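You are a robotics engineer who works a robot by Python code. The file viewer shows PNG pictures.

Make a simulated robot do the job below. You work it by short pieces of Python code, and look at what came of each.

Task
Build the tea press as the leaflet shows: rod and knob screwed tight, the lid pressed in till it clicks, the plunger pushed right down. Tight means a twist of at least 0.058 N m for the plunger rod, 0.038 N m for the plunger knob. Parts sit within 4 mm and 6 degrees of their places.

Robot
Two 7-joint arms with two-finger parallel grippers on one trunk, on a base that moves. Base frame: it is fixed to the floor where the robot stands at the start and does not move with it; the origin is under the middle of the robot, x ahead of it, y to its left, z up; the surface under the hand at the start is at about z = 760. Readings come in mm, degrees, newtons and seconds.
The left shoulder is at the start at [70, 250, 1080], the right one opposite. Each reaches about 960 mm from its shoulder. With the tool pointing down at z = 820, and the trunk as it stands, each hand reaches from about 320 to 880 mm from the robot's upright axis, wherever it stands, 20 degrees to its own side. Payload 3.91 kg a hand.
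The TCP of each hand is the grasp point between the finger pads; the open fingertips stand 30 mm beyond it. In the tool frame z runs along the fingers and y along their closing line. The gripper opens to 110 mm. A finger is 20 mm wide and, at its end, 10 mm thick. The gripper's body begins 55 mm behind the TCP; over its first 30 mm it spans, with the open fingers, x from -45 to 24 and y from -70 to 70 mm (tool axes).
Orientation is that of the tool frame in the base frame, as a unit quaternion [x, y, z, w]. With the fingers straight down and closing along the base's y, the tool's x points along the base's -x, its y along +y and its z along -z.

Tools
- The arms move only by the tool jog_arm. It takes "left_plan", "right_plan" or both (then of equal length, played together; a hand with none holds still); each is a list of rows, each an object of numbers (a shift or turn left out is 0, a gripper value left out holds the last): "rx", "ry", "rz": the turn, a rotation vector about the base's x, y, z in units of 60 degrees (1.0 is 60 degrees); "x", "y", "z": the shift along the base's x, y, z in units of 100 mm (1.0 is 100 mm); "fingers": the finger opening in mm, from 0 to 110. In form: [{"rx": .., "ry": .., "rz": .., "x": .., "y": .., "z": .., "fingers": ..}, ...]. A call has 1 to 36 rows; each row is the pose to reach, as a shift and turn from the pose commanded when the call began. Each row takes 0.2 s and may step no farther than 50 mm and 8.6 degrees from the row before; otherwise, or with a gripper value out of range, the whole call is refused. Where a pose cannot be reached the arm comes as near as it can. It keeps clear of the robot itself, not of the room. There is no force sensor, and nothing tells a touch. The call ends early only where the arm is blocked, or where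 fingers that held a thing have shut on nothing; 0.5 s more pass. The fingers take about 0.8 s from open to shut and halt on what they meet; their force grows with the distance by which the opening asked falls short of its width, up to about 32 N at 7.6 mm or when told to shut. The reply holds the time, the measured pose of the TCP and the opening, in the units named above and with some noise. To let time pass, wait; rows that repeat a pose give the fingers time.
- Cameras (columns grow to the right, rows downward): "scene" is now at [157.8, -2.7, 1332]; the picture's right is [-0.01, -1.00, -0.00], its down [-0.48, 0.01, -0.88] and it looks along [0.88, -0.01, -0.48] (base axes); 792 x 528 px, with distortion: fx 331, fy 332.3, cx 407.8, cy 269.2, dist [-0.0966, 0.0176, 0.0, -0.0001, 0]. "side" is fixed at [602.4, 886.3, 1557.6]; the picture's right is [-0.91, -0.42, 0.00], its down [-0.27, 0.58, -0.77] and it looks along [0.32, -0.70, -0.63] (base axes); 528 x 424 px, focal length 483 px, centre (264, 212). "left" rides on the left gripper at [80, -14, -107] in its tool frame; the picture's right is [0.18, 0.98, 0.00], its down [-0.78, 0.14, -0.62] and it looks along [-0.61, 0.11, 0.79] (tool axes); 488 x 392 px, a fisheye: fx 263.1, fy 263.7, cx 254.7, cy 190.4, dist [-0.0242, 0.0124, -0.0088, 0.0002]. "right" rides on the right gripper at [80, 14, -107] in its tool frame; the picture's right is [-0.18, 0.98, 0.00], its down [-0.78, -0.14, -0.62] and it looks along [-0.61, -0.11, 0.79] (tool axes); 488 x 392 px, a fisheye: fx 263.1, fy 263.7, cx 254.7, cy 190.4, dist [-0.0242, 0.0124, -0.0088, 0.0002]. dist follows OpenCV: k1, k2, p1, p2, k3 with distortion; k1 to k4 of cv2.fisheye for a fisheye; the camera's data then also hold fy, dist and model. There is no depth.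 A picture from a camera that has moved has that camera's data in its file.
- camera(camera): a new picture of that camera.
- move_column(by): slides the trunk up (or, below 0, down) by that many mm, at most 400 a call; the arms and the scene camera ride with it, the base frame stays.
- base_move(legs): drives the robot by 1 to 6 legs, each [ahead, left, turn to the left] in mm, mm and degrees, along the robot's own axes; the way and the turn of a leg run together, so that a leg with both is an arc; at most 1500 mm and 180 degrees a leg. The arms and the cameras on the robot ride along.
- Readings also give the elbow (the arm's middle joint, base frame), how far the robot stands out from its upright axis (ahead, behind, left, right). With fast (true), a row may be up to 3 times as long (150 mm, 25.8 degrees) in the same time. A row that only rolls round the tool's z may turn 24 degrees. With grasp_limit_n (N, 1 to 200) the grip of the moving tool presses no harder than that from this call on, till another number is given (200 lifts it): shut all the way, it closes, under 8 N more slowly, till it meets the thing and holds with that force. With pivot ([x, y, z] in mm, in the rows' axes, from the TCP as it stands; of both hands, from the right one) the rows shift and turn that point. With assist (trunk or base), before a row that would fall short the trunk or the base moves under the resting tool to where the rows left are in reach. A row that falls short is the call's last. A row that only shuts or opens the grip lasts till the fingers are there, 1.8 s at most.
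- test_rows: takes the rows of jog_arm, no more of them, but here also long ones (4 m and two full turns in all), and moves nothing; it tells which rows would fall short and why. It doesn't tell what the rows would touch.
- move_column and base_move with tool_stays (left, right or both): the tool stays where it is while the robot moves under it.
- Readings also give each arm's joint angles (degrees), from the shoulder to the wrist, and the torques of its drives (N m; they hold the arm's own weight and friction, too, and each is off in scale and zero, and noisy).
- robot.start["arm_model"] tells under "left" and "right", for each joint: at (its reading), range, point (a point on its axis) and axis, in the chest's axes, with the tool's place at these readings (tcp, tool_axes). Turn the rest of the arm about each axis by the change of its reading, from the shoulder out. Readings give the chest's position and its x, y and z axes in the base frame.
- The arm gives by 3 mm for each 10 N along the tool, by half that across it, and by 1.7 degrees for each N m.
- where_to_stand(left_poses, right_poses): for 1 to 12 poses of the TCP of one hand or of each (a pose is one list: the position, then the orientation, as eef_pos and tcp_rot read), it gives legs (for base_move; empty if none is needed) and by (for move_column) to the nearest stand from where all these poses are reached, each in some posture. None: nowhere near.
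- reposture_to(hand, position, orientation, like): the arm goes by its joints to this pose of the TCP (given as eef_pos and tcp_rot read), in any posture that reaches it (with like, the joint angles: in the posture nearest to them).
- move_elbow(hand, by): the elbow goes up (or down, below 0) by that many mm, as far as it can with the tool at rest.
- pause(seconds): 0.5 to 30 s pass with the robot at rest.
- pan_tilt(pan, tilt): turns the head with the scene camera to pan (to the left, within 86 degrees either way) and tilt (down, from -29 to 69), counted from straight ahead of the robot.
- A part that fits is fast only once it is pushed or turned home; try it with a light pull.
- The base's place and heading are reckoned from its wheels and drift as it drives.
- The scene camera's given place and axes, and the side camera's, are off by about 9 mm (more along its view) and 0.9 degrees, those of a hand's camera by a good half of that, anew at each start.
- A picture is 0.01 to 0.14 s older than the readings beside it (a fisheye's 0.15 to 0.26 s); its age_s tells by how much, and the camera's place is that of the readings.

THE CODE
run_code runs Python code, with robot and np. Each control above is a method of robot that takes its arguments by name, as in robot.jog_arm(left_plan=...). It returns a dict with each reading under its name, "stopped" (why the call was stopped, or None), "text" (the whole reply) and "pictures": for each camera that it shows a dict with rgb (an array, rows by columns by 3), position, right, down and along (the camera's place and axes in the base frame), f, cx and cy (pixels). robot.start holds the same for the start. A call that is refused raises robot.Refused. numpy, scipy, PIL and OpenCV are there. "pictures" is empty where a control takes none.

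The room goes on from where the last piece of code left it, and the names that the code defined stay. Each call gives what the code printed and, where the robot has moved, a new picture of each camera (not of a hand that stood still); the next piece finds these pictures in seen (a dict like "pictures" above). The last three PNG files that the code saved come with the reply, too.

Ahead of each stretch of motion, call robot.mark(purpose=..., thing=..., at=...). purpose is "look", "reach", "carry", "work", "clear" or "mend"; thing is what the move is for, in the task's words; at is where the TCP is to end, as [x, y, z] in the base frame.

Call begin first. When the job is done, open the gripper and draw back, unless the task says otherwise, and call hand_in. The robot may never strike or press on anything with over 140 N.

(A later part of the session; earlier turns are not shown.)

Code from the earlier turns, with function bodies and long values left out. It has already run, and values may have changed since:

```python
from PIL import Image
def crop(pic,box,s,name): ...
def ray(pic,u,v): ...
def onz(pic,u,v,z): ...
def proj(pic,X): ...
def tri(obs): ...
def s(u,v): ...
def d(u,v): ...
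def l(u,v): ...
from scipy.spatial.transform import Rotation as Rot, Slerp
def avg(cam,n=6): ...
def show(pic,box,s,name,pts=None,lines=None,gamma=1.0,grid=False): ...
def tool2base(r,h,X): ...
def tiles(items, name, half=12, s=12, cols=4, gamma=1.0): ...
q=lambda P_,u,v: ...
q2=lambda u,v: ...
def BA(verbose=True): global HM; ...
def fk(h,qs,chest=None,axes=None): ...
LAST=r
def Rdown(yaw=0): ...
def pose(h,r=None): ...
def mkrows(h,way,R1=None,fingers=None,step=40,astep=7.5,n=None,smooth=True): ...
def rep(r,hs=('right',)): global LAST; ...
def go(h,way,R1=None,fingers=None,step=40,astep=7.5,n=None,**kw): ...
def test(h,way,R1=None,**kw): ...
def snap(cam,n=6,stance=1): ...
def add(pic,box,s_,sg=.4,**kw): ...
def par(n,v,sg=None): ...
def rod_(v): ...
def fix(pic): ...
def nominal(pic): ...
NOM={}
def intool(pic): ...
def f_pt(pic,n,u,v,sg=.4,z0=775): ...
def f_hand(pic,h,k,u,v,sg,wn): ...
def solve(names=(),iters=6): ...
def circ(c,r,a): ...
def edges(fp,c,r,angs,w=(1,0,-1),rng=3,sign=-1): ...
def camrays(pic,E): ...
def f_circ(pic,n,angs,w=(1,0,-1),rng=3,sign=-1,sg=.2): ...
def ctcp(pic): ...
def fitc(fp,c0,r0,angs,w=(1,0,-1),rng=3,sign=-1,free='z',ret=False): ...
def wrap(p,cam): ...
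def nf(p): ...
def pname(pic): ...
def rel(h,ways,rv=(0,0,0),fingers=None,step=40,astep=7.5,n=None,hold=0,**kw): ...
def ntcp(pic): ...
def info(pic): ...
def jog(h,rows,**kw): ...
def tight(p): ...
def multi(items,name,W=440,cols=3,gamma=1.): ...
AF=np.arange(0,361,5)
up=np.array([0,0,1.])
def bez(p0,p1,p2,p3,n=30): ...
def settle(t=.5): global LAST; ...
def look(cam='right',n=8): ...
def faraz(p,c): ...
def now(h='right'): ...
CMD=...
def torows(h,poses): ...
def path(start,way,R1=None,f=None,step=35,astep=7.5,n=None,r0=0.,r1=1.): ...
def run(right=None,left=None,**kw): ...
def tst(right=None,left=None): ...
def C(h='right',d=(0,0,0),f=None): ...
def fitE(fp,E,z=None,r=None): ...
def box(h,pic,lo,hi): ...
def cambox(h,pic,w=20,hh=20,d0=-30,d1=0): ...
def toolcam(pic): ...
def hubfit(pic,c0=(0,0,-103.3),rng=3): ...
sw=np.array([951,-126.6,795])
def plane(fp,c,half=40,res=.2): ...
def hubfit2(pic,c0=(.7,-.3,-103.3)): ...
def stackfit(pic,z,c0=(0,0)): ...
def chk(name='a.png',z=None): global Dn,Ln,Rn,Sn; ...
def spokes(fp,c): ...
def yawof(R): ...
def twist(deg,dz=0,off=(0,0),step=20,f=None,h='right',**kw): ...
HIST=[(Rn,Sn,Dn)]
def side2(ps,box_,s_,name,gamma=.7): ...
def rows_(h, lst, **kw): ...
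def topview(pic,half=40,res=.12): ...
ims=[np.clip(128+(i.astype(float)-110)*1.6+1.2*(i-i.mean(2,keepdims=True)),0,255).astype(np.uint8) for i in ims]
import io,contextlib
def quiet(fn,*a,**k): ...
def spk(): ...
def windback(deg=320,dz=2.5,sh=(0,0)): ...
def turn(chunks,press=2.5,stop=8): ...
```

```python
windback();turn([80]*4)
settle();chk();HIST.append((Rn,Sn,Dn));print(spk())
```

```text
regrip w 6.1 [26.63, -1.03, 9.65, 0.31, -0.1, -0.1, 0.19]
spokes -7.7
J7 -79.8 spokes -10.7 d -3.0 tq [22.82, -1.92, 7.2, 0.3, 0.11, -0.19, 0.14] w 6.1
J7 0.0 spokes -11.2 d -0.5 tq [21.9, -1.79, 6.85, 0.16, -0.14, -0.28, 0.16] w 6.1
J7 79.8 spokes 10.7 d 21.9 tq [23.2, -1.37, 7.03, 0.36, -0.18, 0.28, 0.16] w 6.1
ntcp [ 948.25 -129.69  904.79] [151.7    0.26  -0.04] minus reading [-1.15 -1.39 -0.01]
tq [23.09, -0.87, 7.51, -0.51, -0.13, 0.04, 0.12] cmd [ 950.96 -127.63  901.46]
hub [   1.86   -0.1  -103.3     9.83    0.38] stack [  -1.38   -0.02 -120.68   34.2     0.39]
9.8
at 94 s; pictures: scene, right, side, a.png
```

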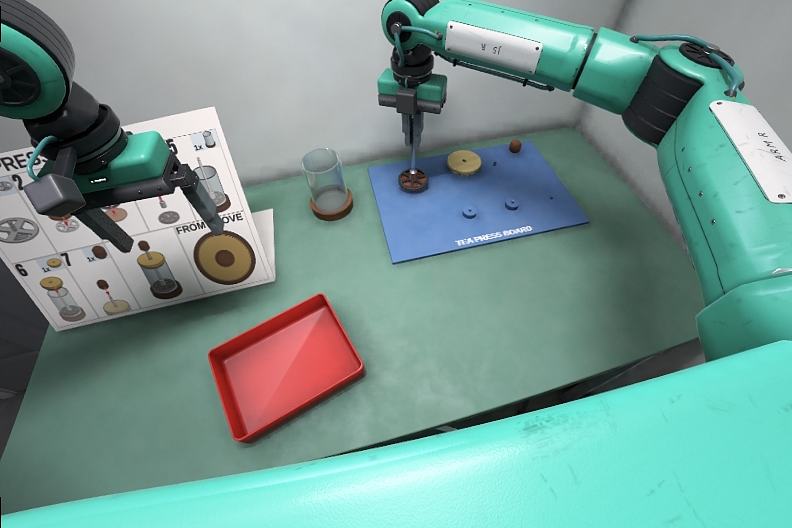

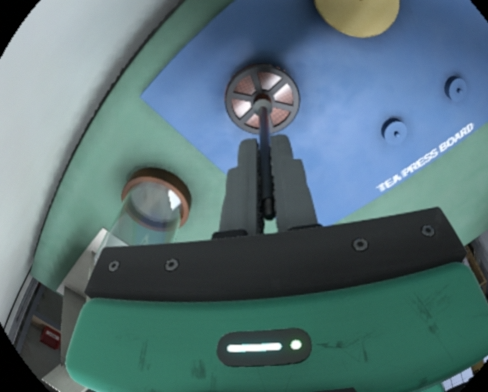

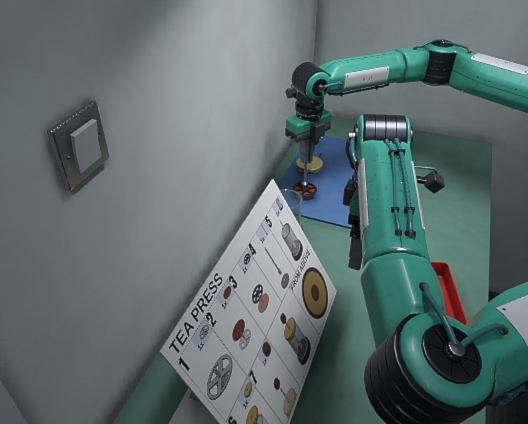

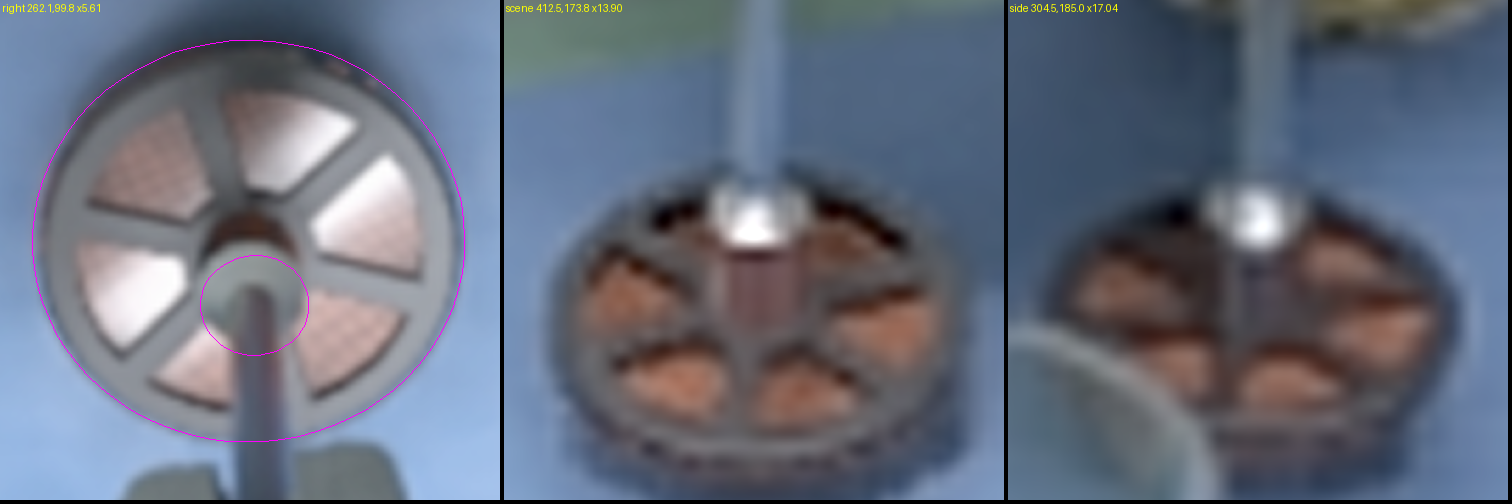

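```python
def Rtilt(theta,psi): return Rot.from_euler('z',psi,degrees=True)*Rot.from_euler('y',-(90-theta),degrees=True)*Rdown()
def gridbox(lo,hi,n=5): return np.array(np.meshgrid(*[np.linspace(a,b,n) for a,b in zip(lo,hi)])).reshape(3,-1).T
def handpts(h,w):
    pos,A=NOM[h]
    return np.vstack([gridbox((-10,w/2,-55),(10,w/2+12,30)),gridbox((-10,-w/2-12,-55),(10,-w/2,30)),gridbox((-24,-70,-110),(24,70,-55),7),gridbox((-46,-40,-120),(0,40,-78)),gridbox((-42,-42,-160),(42,42,-110)),gridbox((-50,-50,-245),(50,50,-150)),pos+gridbox((-15,-15,-27),(15,15,3))@A.T])
BK=np.array([932.,52])
def clear(h,ps,w):
    o=[]
    for p,R,f in ps:
        X=p+R.apply(handpts(h,w));rr=np.hypot(X[:,0]-BK[0],X[:,1]-BK[1])
        db=np.minimum(np.hypot(np.maximum(rr-39,0),np.maximum(X[:,2]-885,0)),np.hypot(np.maximum(rr-46,0),np.maximum(X[:,2]-782,0))).min()
        xl=765+(np.clip(X[:,2],760,1025)-760)*.56-.06*(X[:,1]-170)
        dl=np.sqrt((np.maximum(xl-X[:,0],0)*.87)**2+np.maximum(168-X[:,1],0)**2+np.maximum(X[:,2]-1025,0)**2).min()
        o.append([db,dl,X[:,2].min()-765.3,(1068-.055*X[:,1]-X[:,0]).min()])
    print('clearance beaker, leaflet, board, wall',np.min(o,0))
RL=Rtilt(40,-30);zl=RL.apply([0,0,1]);GC=np.array([951,-127.5,782.]);G=GC-23*zl;PRE=G-45*zl
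p0=CMD['left'][0]
psL=path(C('left'),bez(p0,[720,60,930],PRE-110*zl,PRE),RL,f=88,step=35)
clear('left',psL,100);clear('left',[(G,RL,0)],88);tst(left=psL+path((PRE,RL),[G]));print(len(psL),G,PRE)
```

```text
clearance beaker, leaflet, board, wall [ 32.41  71.67  33.47 109.08]
clearance beaker, leaflet, board, wall [ 36.96 153.81   4.54  83.46]
every row is in reach
14 [ 935.74 -118.69  796.78] [ 905.89 -101.45  825.71]
at 94 s; pictures: scene, side
```

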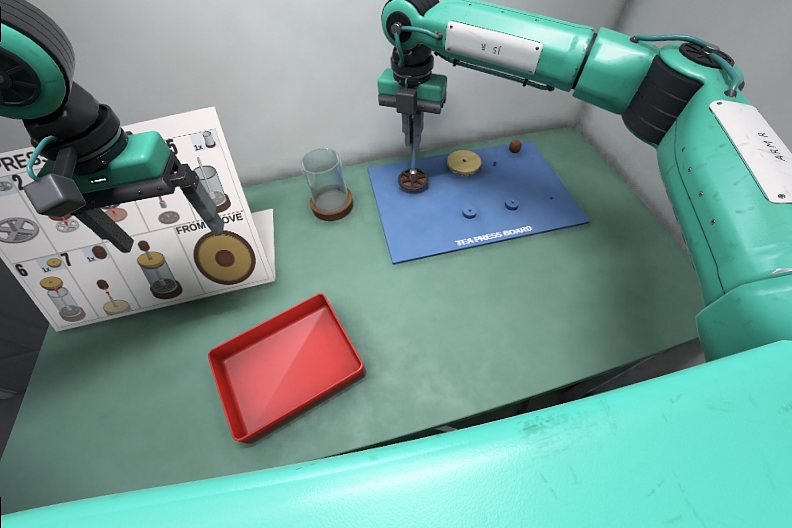

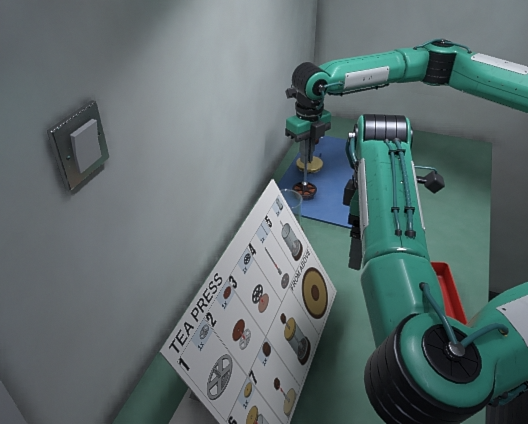

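```python
robot.mark(purpose='reach',thing='filter stack, to hold it while the plunger rod is tightened',at=[936,-119,797])
run(left=psL);print(LAST['right_joint torques']);settle()
L30=look('left');R30=look();S30=look('scene')
stk=[circ([950.7,-127.5,z],33.7,AF) for z in (778,782.5)]
show(L30,(100,30,420,260),4.5,'a.png',None,[proj(nf(L30),c_) for c_ in stk],gamma=.7)
```

```text
t 97.6 stopped None out [778.0, 290.0, 391.0, 484.0] chest [267.7, 0.7, 1081.3]
left [ 902.6 -104.4  824.3] yaw,ry,rx [-41.98 -41.55 -30.77] w 87.8 q [82.1, 13.8, -100.3, 97.1, 31.6, -56.3, 74.8] elb [721.6, 325.7, 1024.2] tq [24.28, 0.88, 8.95, -0.24, -0.43, -0.15, 0.21]
[23.24, -0.88, 6.55, -0.35, -0.31, 0.26, 0.13]
ntcp [ 904.65 -101.61  825.74] [-41.73 -41.6  -30.57] minus reading [1.95 2.79 1.34]
ntcp [ 948.24 -131.85  903.69] [151.61   0.25   0.2 ] minus reading [-2.16 -3.35  0.29]
at 98 s; pictures: scene, left, side, a.png
```

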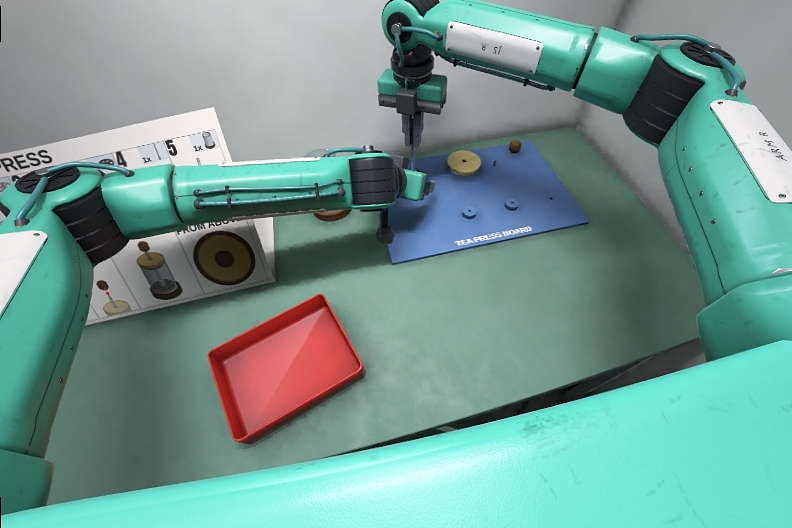

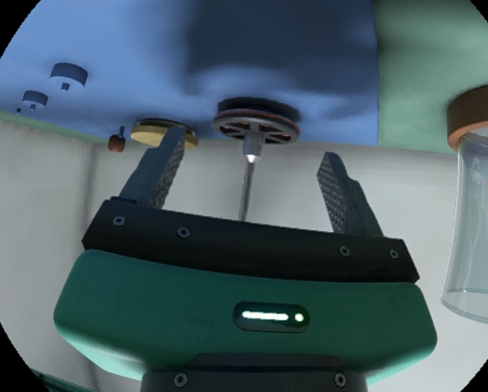

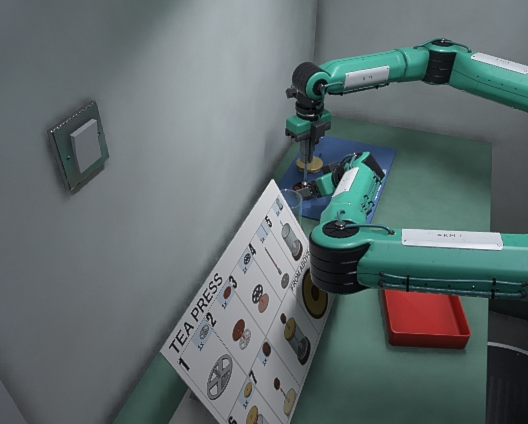

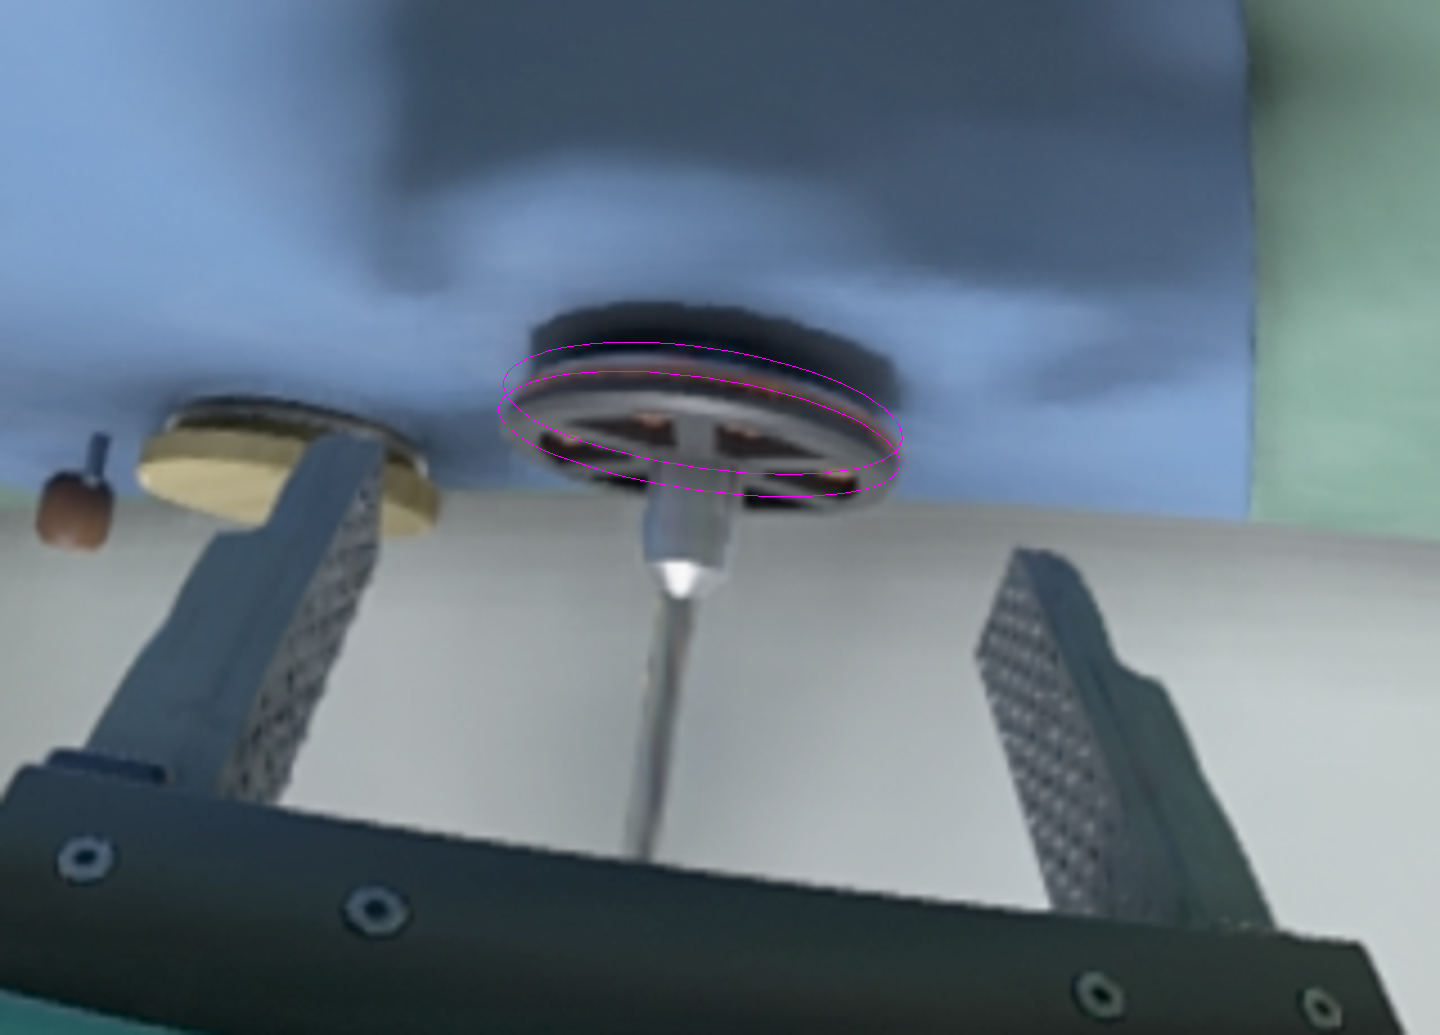

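```python
run(left=path(C('left'),[G+[1,-.3,2.5]],f=78,step=14));settle()
L31=look('left');R31=look()
def flip(name):
    Image.open(name).rotate(180).save(name)
show(L31,(130,70,390,240),5.5,'a.png',None,[proj(nf(L31),c_+2.5*up) for c_ in stk]+[proj(intool(L31),[[0,-39,23],[0,39,23]]),proj(intool(L31),[[-5,0,23],[5,0,23]])],gamma=.7);flip('a.png')
show(R31,(190,35,340,175),7,'b.png',gamma=.7)
```

```text
t 99.4 stopped None out [778.0, 290.0, 370.0, 484.0] chest [268.0, 1.1, 1078.8]
left [ 934.1 -121.3  799.5] yaw,ry,rx [-41.76 -41.61 -30.55] w 78.1 q [80.5, 10.1, -101.2, 88.3, 31.8, -51.5, 72.9] elb [723.8, 304.8, 1013.3] tq [24.36, -0.31, 9.27, 0.76, -0.54, -0.18, 0.2]
ntcp [ 935.43 -119.05  799.21] [-41.65 -41.65 -30.56] minus reading [ 1.53  1.95 -0.59]
ntcp [ 948.24 -131.96  903.68] [151.61   0.25   0.19] minus reading [-2.16 -3.36  0.28]
at 100 s; pictures: scene, left, side, a.png, b.png
```

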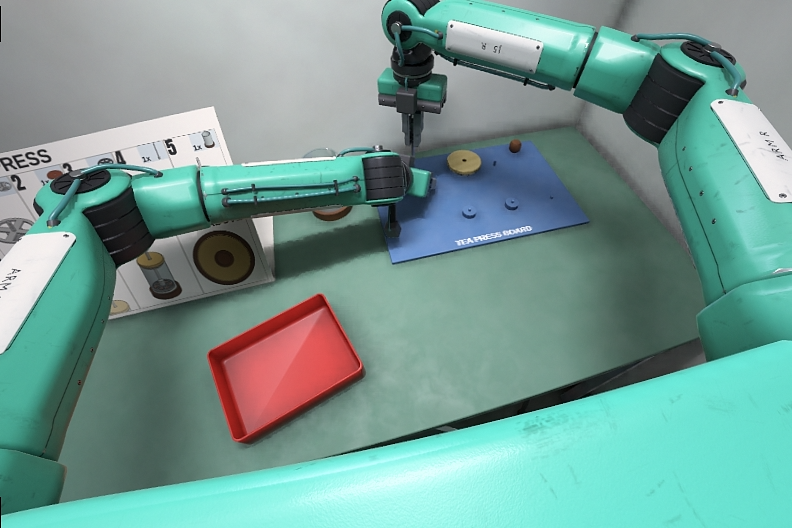

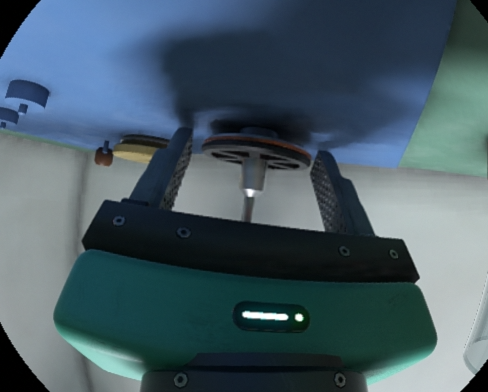

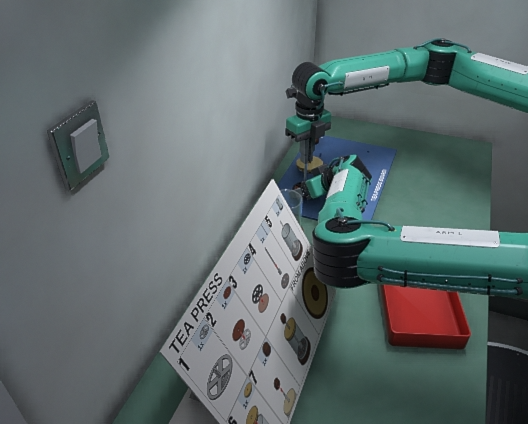

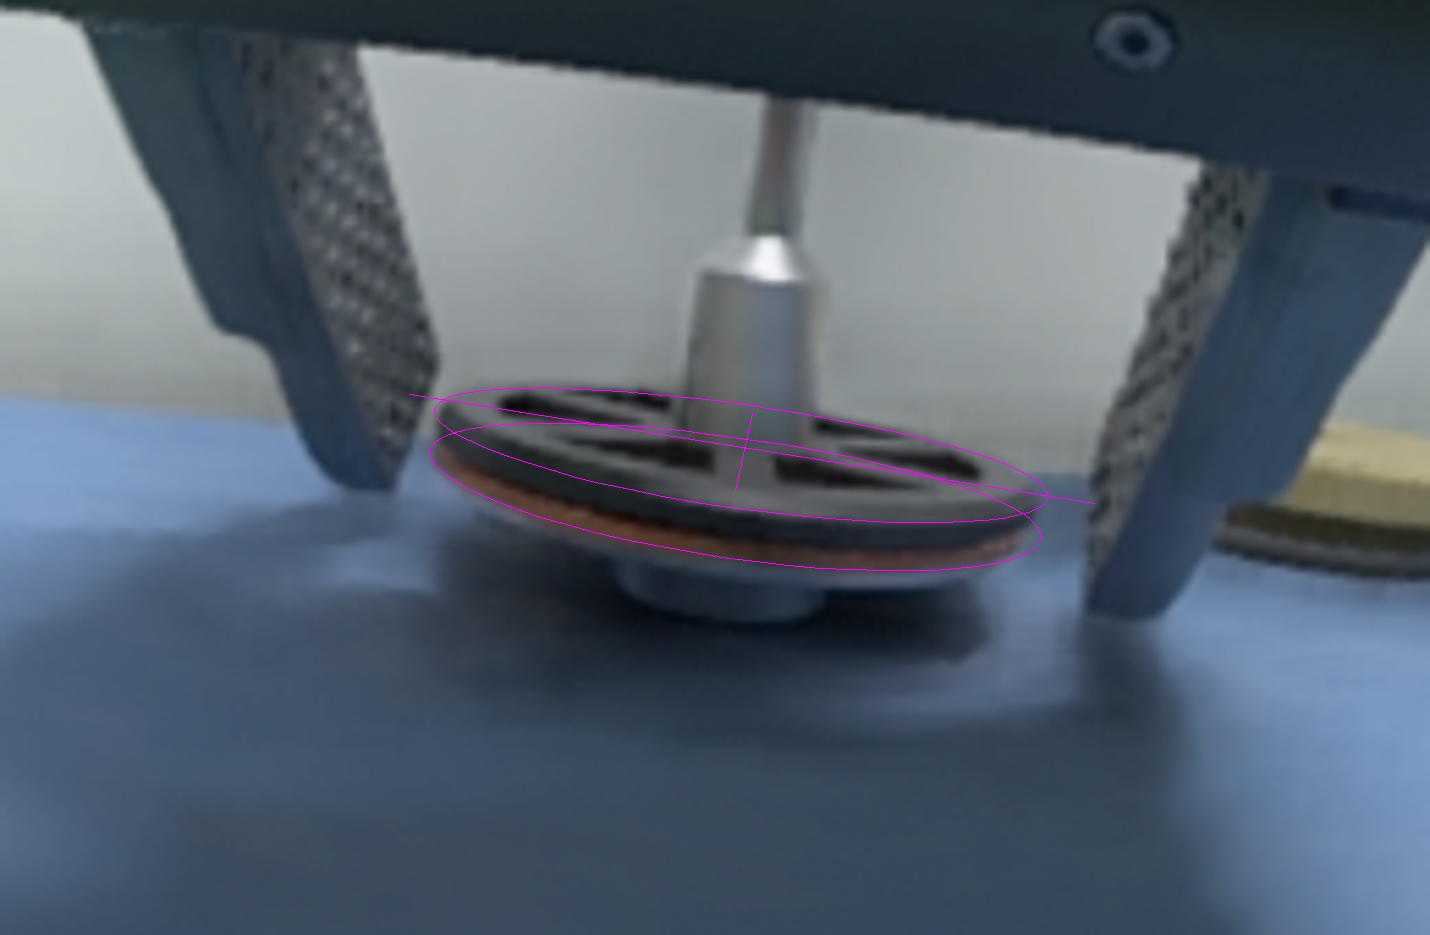

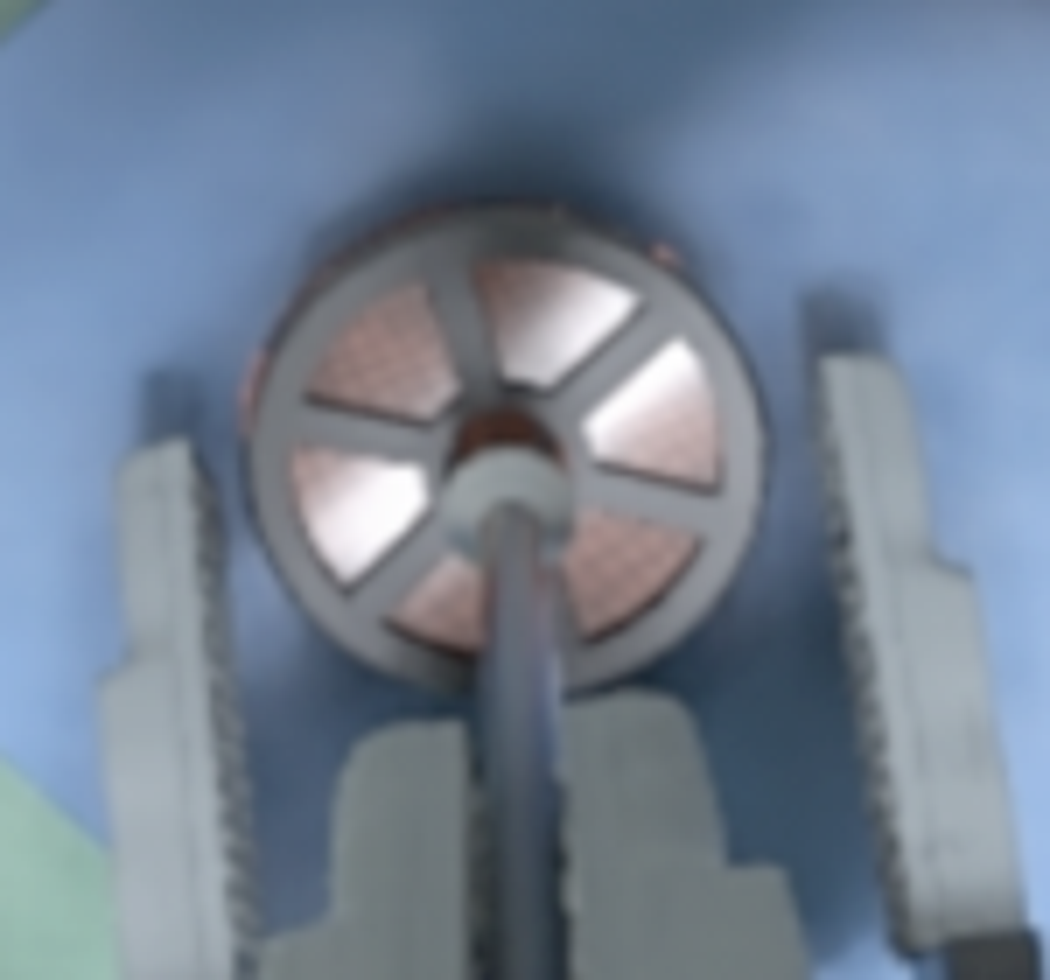

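```python
d_=1.3*np.array([.5,.866,0])+2*np.array([.866,-.5,0])-1*up
robot.mark(purpose='work',thing='plunger rod: hold the filter stack and tighten',at=[951,-128,901])
run(left=[C('left',d_),C('left',d_),C('left',d_,0)],grasp_limit_n=200);print(LAST['right_joint torques'])
run(left=[C('left',(0,0,-3)),C('left',(0,0,-6))],right=[C(d=(0,0,-1)),C(d=(0,0,-2))]);settle()
print(LAST['left_joint torques'],LAST['right_joint torques'])
L32=look('left');R32=look()
show(L32,(130,70,390,240),5.5,'a.png',gamma=.7);flip('a.png')
show(R32,(190,35,340,175),7,'b.png',gamma=.7)
```

```text
t 101.3 stopped None out [778.0, 290.0, 370.0, 484.0] chest [268.0, 1.0, 1078.9]
left [ 938.3 -120.5  798.8] yaw,ry,rx [-41.8  -41.57 -30.68] w 66.4 q [80.5, 10.0, -101.2, 87.7, 32.2, -51.0, 72.4] elb [723.8, 304.8, 1013.3] tq [24.89, 2.37, 8.3, -1.71, -0.36, -0.37, 0.25]
[23.11, -0.49, 6.79, -0.11, -0.32, 0.32, 0.03]
t 101.9 stopped None out [778.0, 290.0, 370.0, 483.0] chest [265.4, 1.0, 1079.2]
right [ 950.5 -128.6  903.3] yaw,ry,rx [151.76   0.25   0.42] w 6.1 q [89.9, 26.1, -87.4, 77.4, -90.5, 92.3, 79.8] elb [700.7, -405.3, 1078.9] tq [21.13, -0.26, 6.02, -0.8, -0.52, 0.26, 0.01]
left [ 938.2 -120.5  798.7] yaw,ry,rx [-42.32 -41.68 -31.11] w 66.4 q [80.2, 10.0, -101.1, 87.5, 31.7, -50.8, 72.5] elb [719.3, 300.8, 1007.0] tq [19.78, 1.59, 5.16, -1.55, 0.38, -0.68, 0.2]
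[20.87, 2.35, 3.99, -0.99, 0.48, -0.75, 0.27] [21.59, -0.9, 5.67, -1.48, -0.53, 0.22, 0.06]
ntcp [ 938.07 -119.09  797.78] [-42.05 -41.77 -30.95] minus reading [-0.23  1.31 -0.92]
ntcp [ 948.57 -131.9   903.6 ] [151.62   0.29   0.28] minus reading [-2.13 -3.3   0.3 ]
at 102 s; pictures: scene, left, side, a.png, b.png
```

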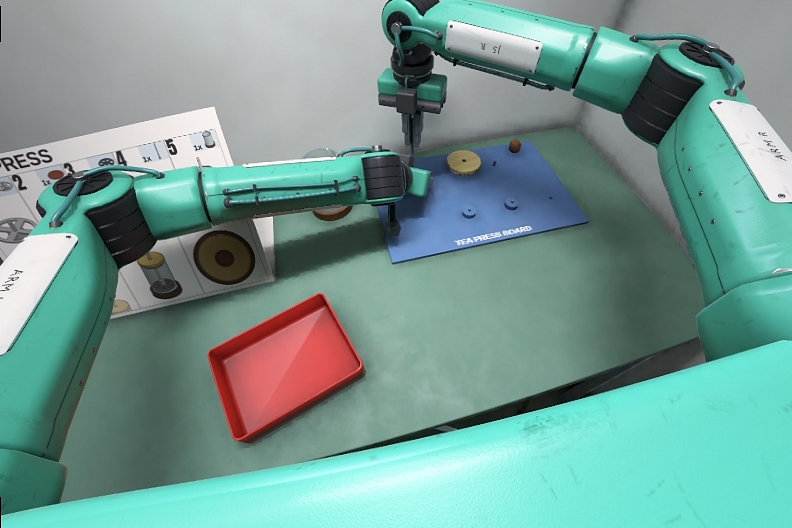

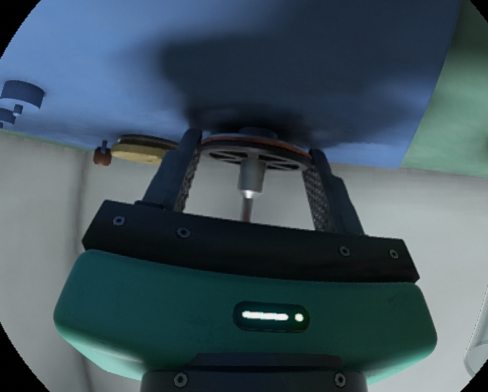

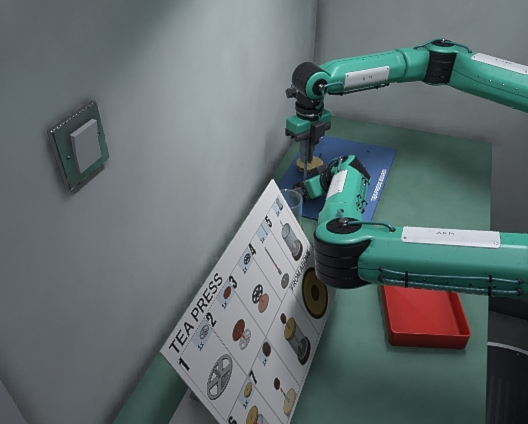

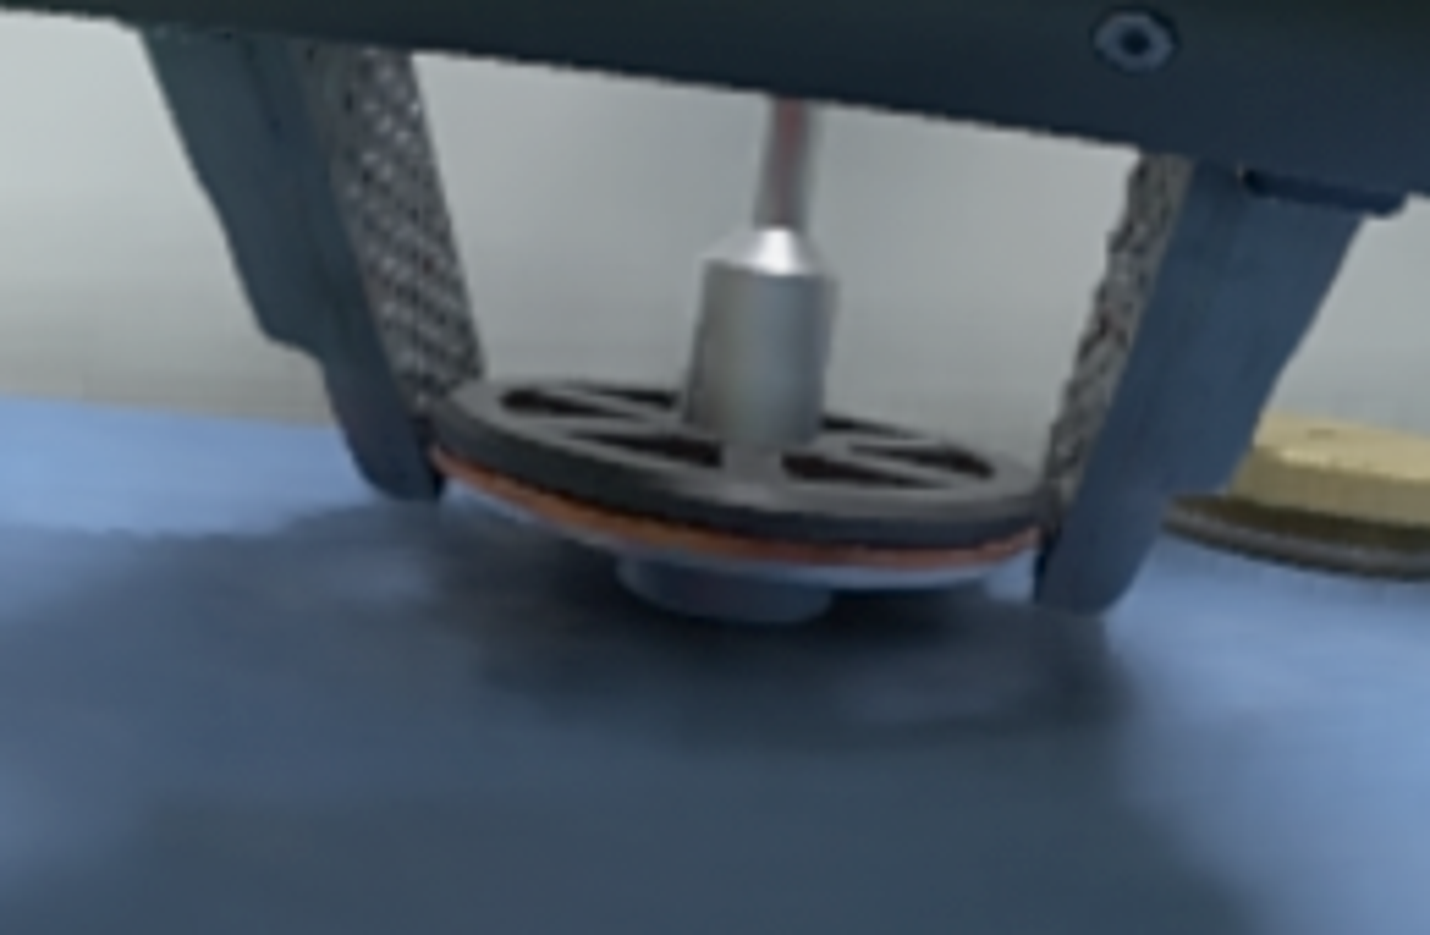

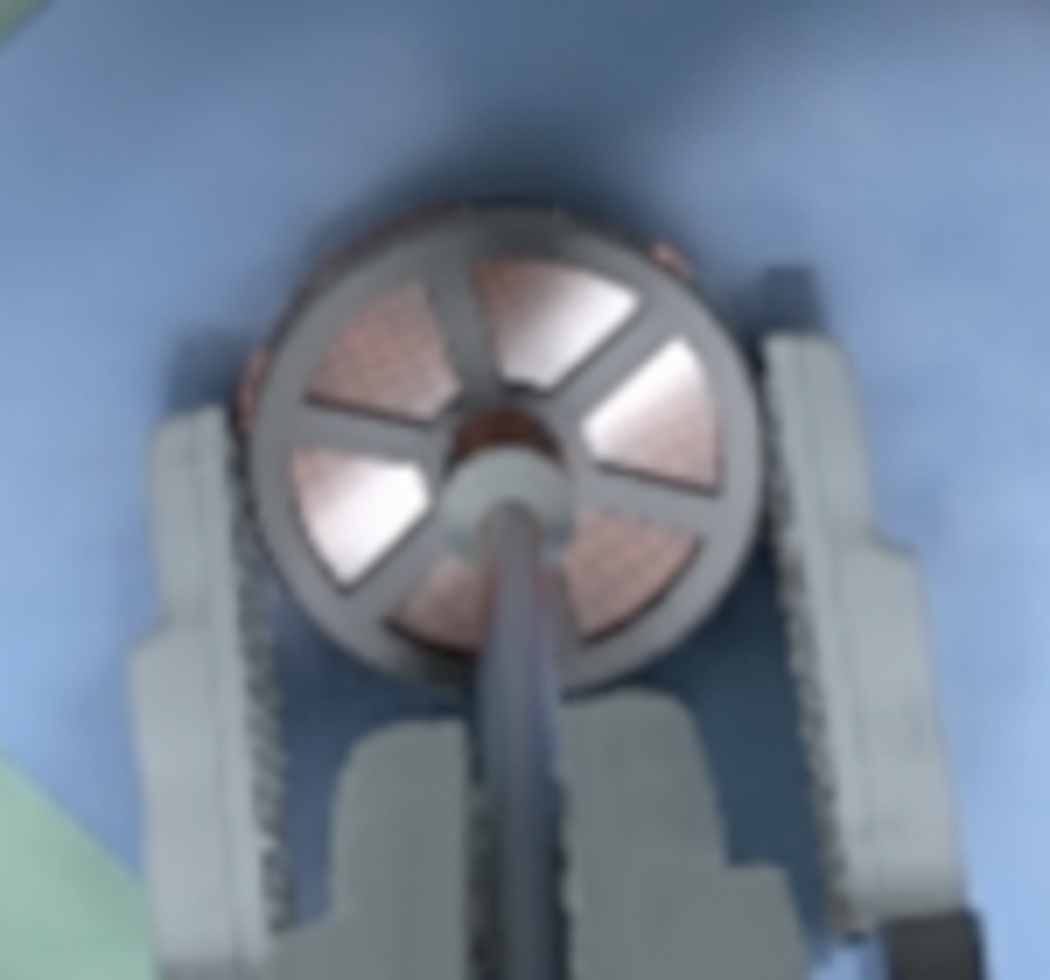

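```python
quiet(run,left=[C('left',(0,0,-3)),C('left',(0,0,-6))]);print(LAST['left_joint torques'],LAST['right_joint torques'])
for k in range(4):
    quiet(rows_,'right',[(0,0,0,-10,None),(0,0,0,-20,None)])
    print(LAST['right_joint angles'][6],round(yawof(pose('right')[1])-yawof(CMD['right'][1]),2),LAST['left_joint torques'],LAST['right_joint torques'],LAST['right_gripper_width'],LAST['left_gripper_width'])
settle();print(LAST['left_joint torques'],LAST['right_joint torques'])
L33=look('left');R33=look()
side2([L32,L33],(185,110,325,225),5.5,'a.png');flip('a.png')
side2([R32,R33],(200,35,330,235),5,'b.png')
```

```text
[12.07, 3.91, -2.77, -2.77, 1.7, -0.9, 0.36] [22.28, -0.91, 6.2, -0.7, -0.34, 0.19, 0.07]
99.6 -0.31 [11.64, 2.83, -3.38, -2.6, 1.87, -1.23, 0.28] [20.68, -0.94, 4.83, -0.55, -0.03, 0.49, 0.12] 6.0 66.1
119.6 -0.08 [12.88, 2.4, -3.02, -3.75, 1.96, -1.07, 0.2] [20.59, 0.12, 6.21, 0.18, 0.17, 0.59, 0.18] 6.3 66.1
139.6 -0.05 [12.84, 2.37, -2.35, -3.21, 1.87, -1.14, 0.22] [20.85, -1.39, 6.25, -0.13, 0.22, 0.73, 0.13] 5.9 66.1
159.9 -0.39 [13.08, 3.44, -2.89, -3.35, 1.92, -1.25, 0.34] [21.9, -0.3, 7.05, -0.12, 0.26, 0.55, 0.24] 5.8 66.1
[12.85, 2.68, -3.04, -2.69, 1.71, -1.22, 0.25] [22.22, -0.61, 7.11, 0.09, 0.2, 0.68, 0.2]
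ntcp [ 937.61 -119.87  798.03] [-42.82 -42.22 -31.98] minus reading [0.61 1.43 0.03]
ntcp [ 947.34 -128.74  902.83] [71.55 -0.47  0.38] minus reading [-2.06  1.16  0.63]
at 107 s; pictures: scene, right, side, a.png, b.png
```

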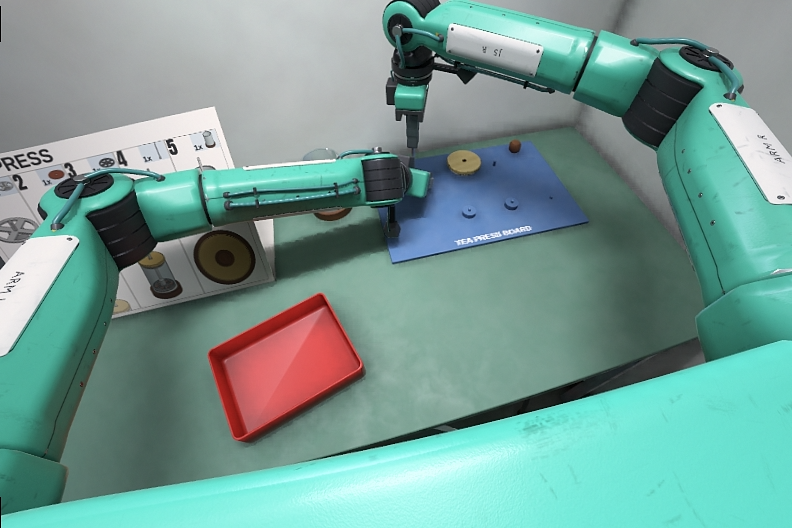

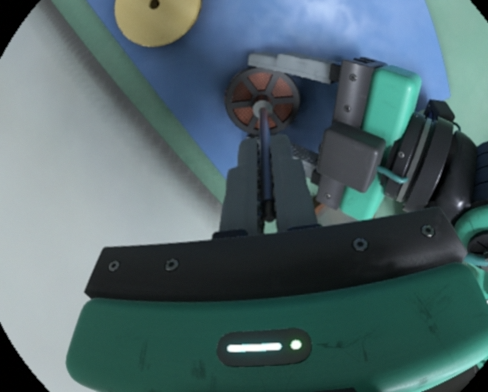

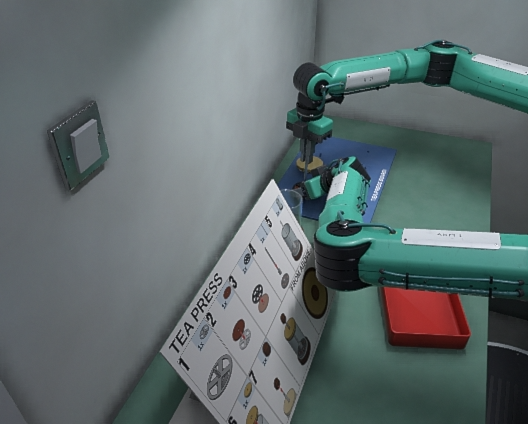

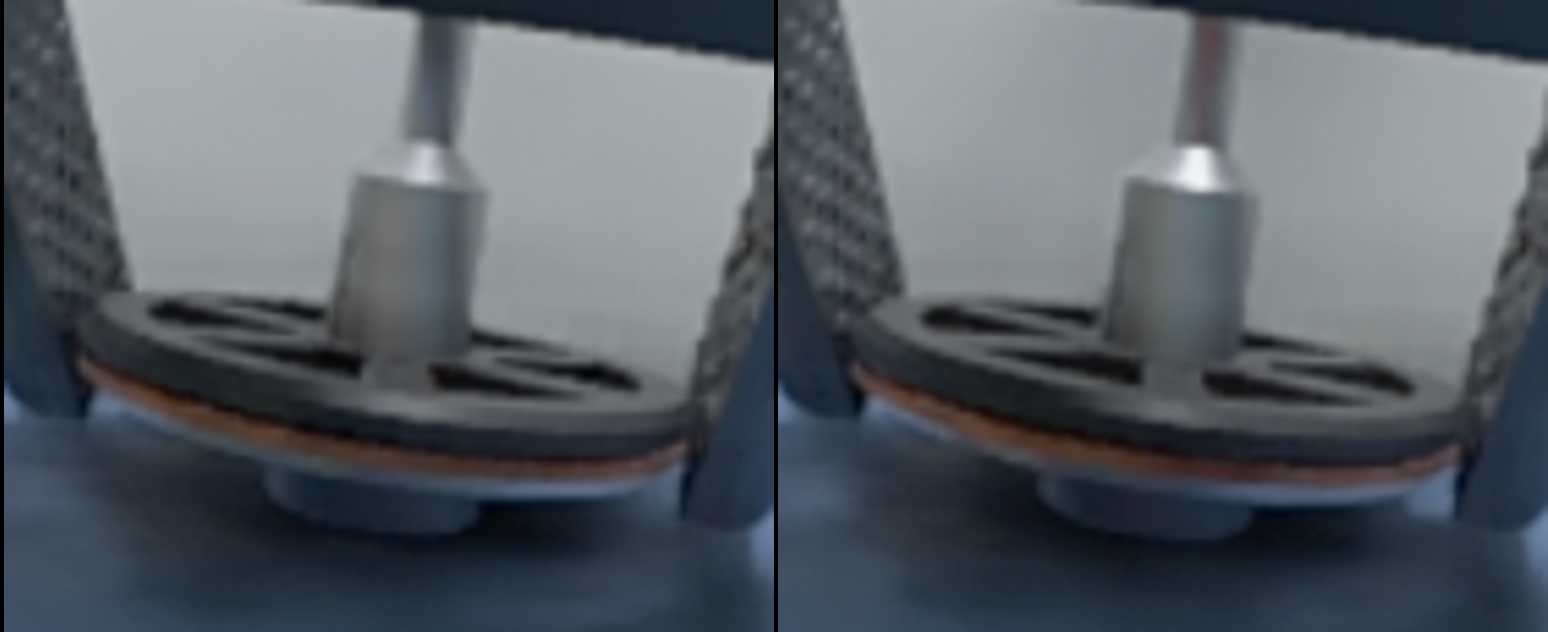

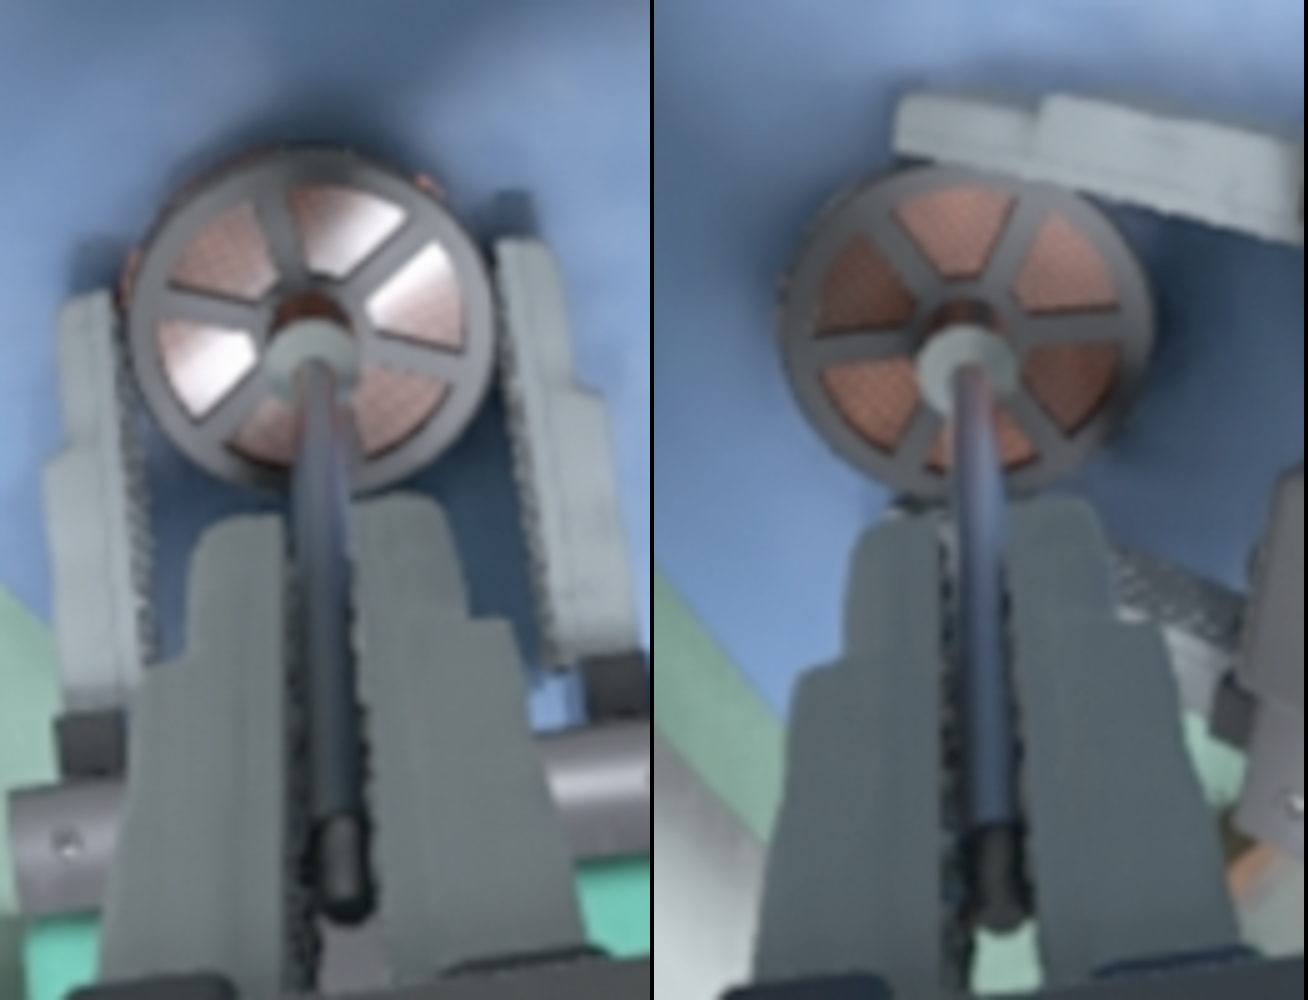

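```python
def tqs(n=4):
    o=[]
    for i in range(n): settle();o.append(LAST['right_joint torques'])
    o=np.array(o);print('J7',o[:,6],'mean',o.mean(0));return o
tqs(5)
```

```text
J7 [0.19 0.23 0.18 0.15 0.18] mean [22.24 -0.91  6.79  0.15  0.21  0.62  0.19]
at 109 s; pictures: scene, side
```

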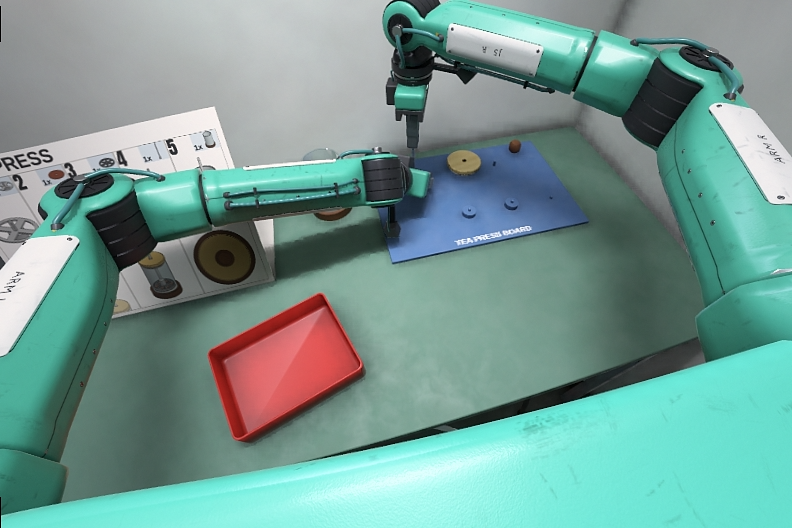

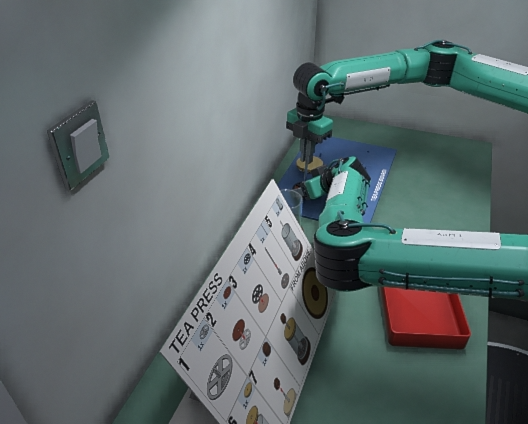

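```python
quiet(rows_,'right',[(0,0,3,0,None),(0,0,3,0,16)]);print('open',LAST['right_joint torques'])
tqs(2)
quiet(rows_,'right',[(0,0,0,20*i,None) for i in range(1,7)]+[(0,0,0,120,None),(0,0,0,120,0)]);print('shut',LAST['right_joint torques'],LAST['right_gripper_width'])
R34=look()
for k in range(4):
    quiet(rows_,'right',[(0,0,0,-12,None),(0,0,0,-24,None)])
    print(LAST['right_joint angles'][6],round(yawof(pose('right')[1])-yawof(CMD['right'][1]),2),LAST['left_joint torques'],LAST['right_joint torques'],LAST['right_gripper_width'],LAST['left_gripper_width'])
tqs(2)
L35=look('left');R35=look()
side2([L33,L35],(185,110,325,225),5.5,'a.png');flip('a.png')
side2([R34,R35],(200,35,330,235),5,'b.png')
```

```text
open [26.73, -1.25, 9.39, -0.15, -0.09, 0.04, 0.13]
J7 [0.07 0.07] mean [26.21 -0.86  9.39  0.37 -0.03 -0.05  0.07]
shut [25.92, -0.6, 9.49, -0.28, -0.09, 0.0, 0.14] 6.1
ntcp [ 950.12 -131.81  902.95] [-167.99    0.23    0.09] minus reading [ 0.52 -4.01  0.85]
63.6 -0.17 [12.52, 2.87, -2.22, -2.77, 1.63, -0.81, 0.23] [26.59, 0.03, 9.34, -0.38, -0.41, 0.06, 0.18] 6.2 66.1
87.7 -0.25 [11.64, 3.33, -2.62, -2.63, 1.59, -0.89, 0.18] [28.03, -1.38, 9.48, -0.37, -0.3, 0.41, 0.18] 6.2 66.1
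112.0 -0.26 [13.06, 1.85, -3.04, -3.88, 1.61, -1.12, 0.35] [27.3, -0.5, 10.29, 0.2, 0.02, 0.54, 0.11] 6.1 66.1
135.9 -0.32 [12.3, 2.09, -3.34, -2.72, 1.72, -1.0, 0.24] [25.87, -1.37, 8.96, -0.37, 0.3, 0.57, 0.15] 6.1 66.1
J7 [0.11 0.17] mean [25.43 -1.46  8.86  1.03  0.38  0.42  0.14]
ntcp [ 938.44 -119.16  797.68] [-42.63 -42.28 -31.86] minus reading [1.04 1.94 1.08]
ntcp [ 949.21 -128.26  900.79] [95.72 -0.29  0.38] minus reading [-0.69 -0.46 -1.21]
at 118 s; pictures: scene, right, side, a.png, b.png
```

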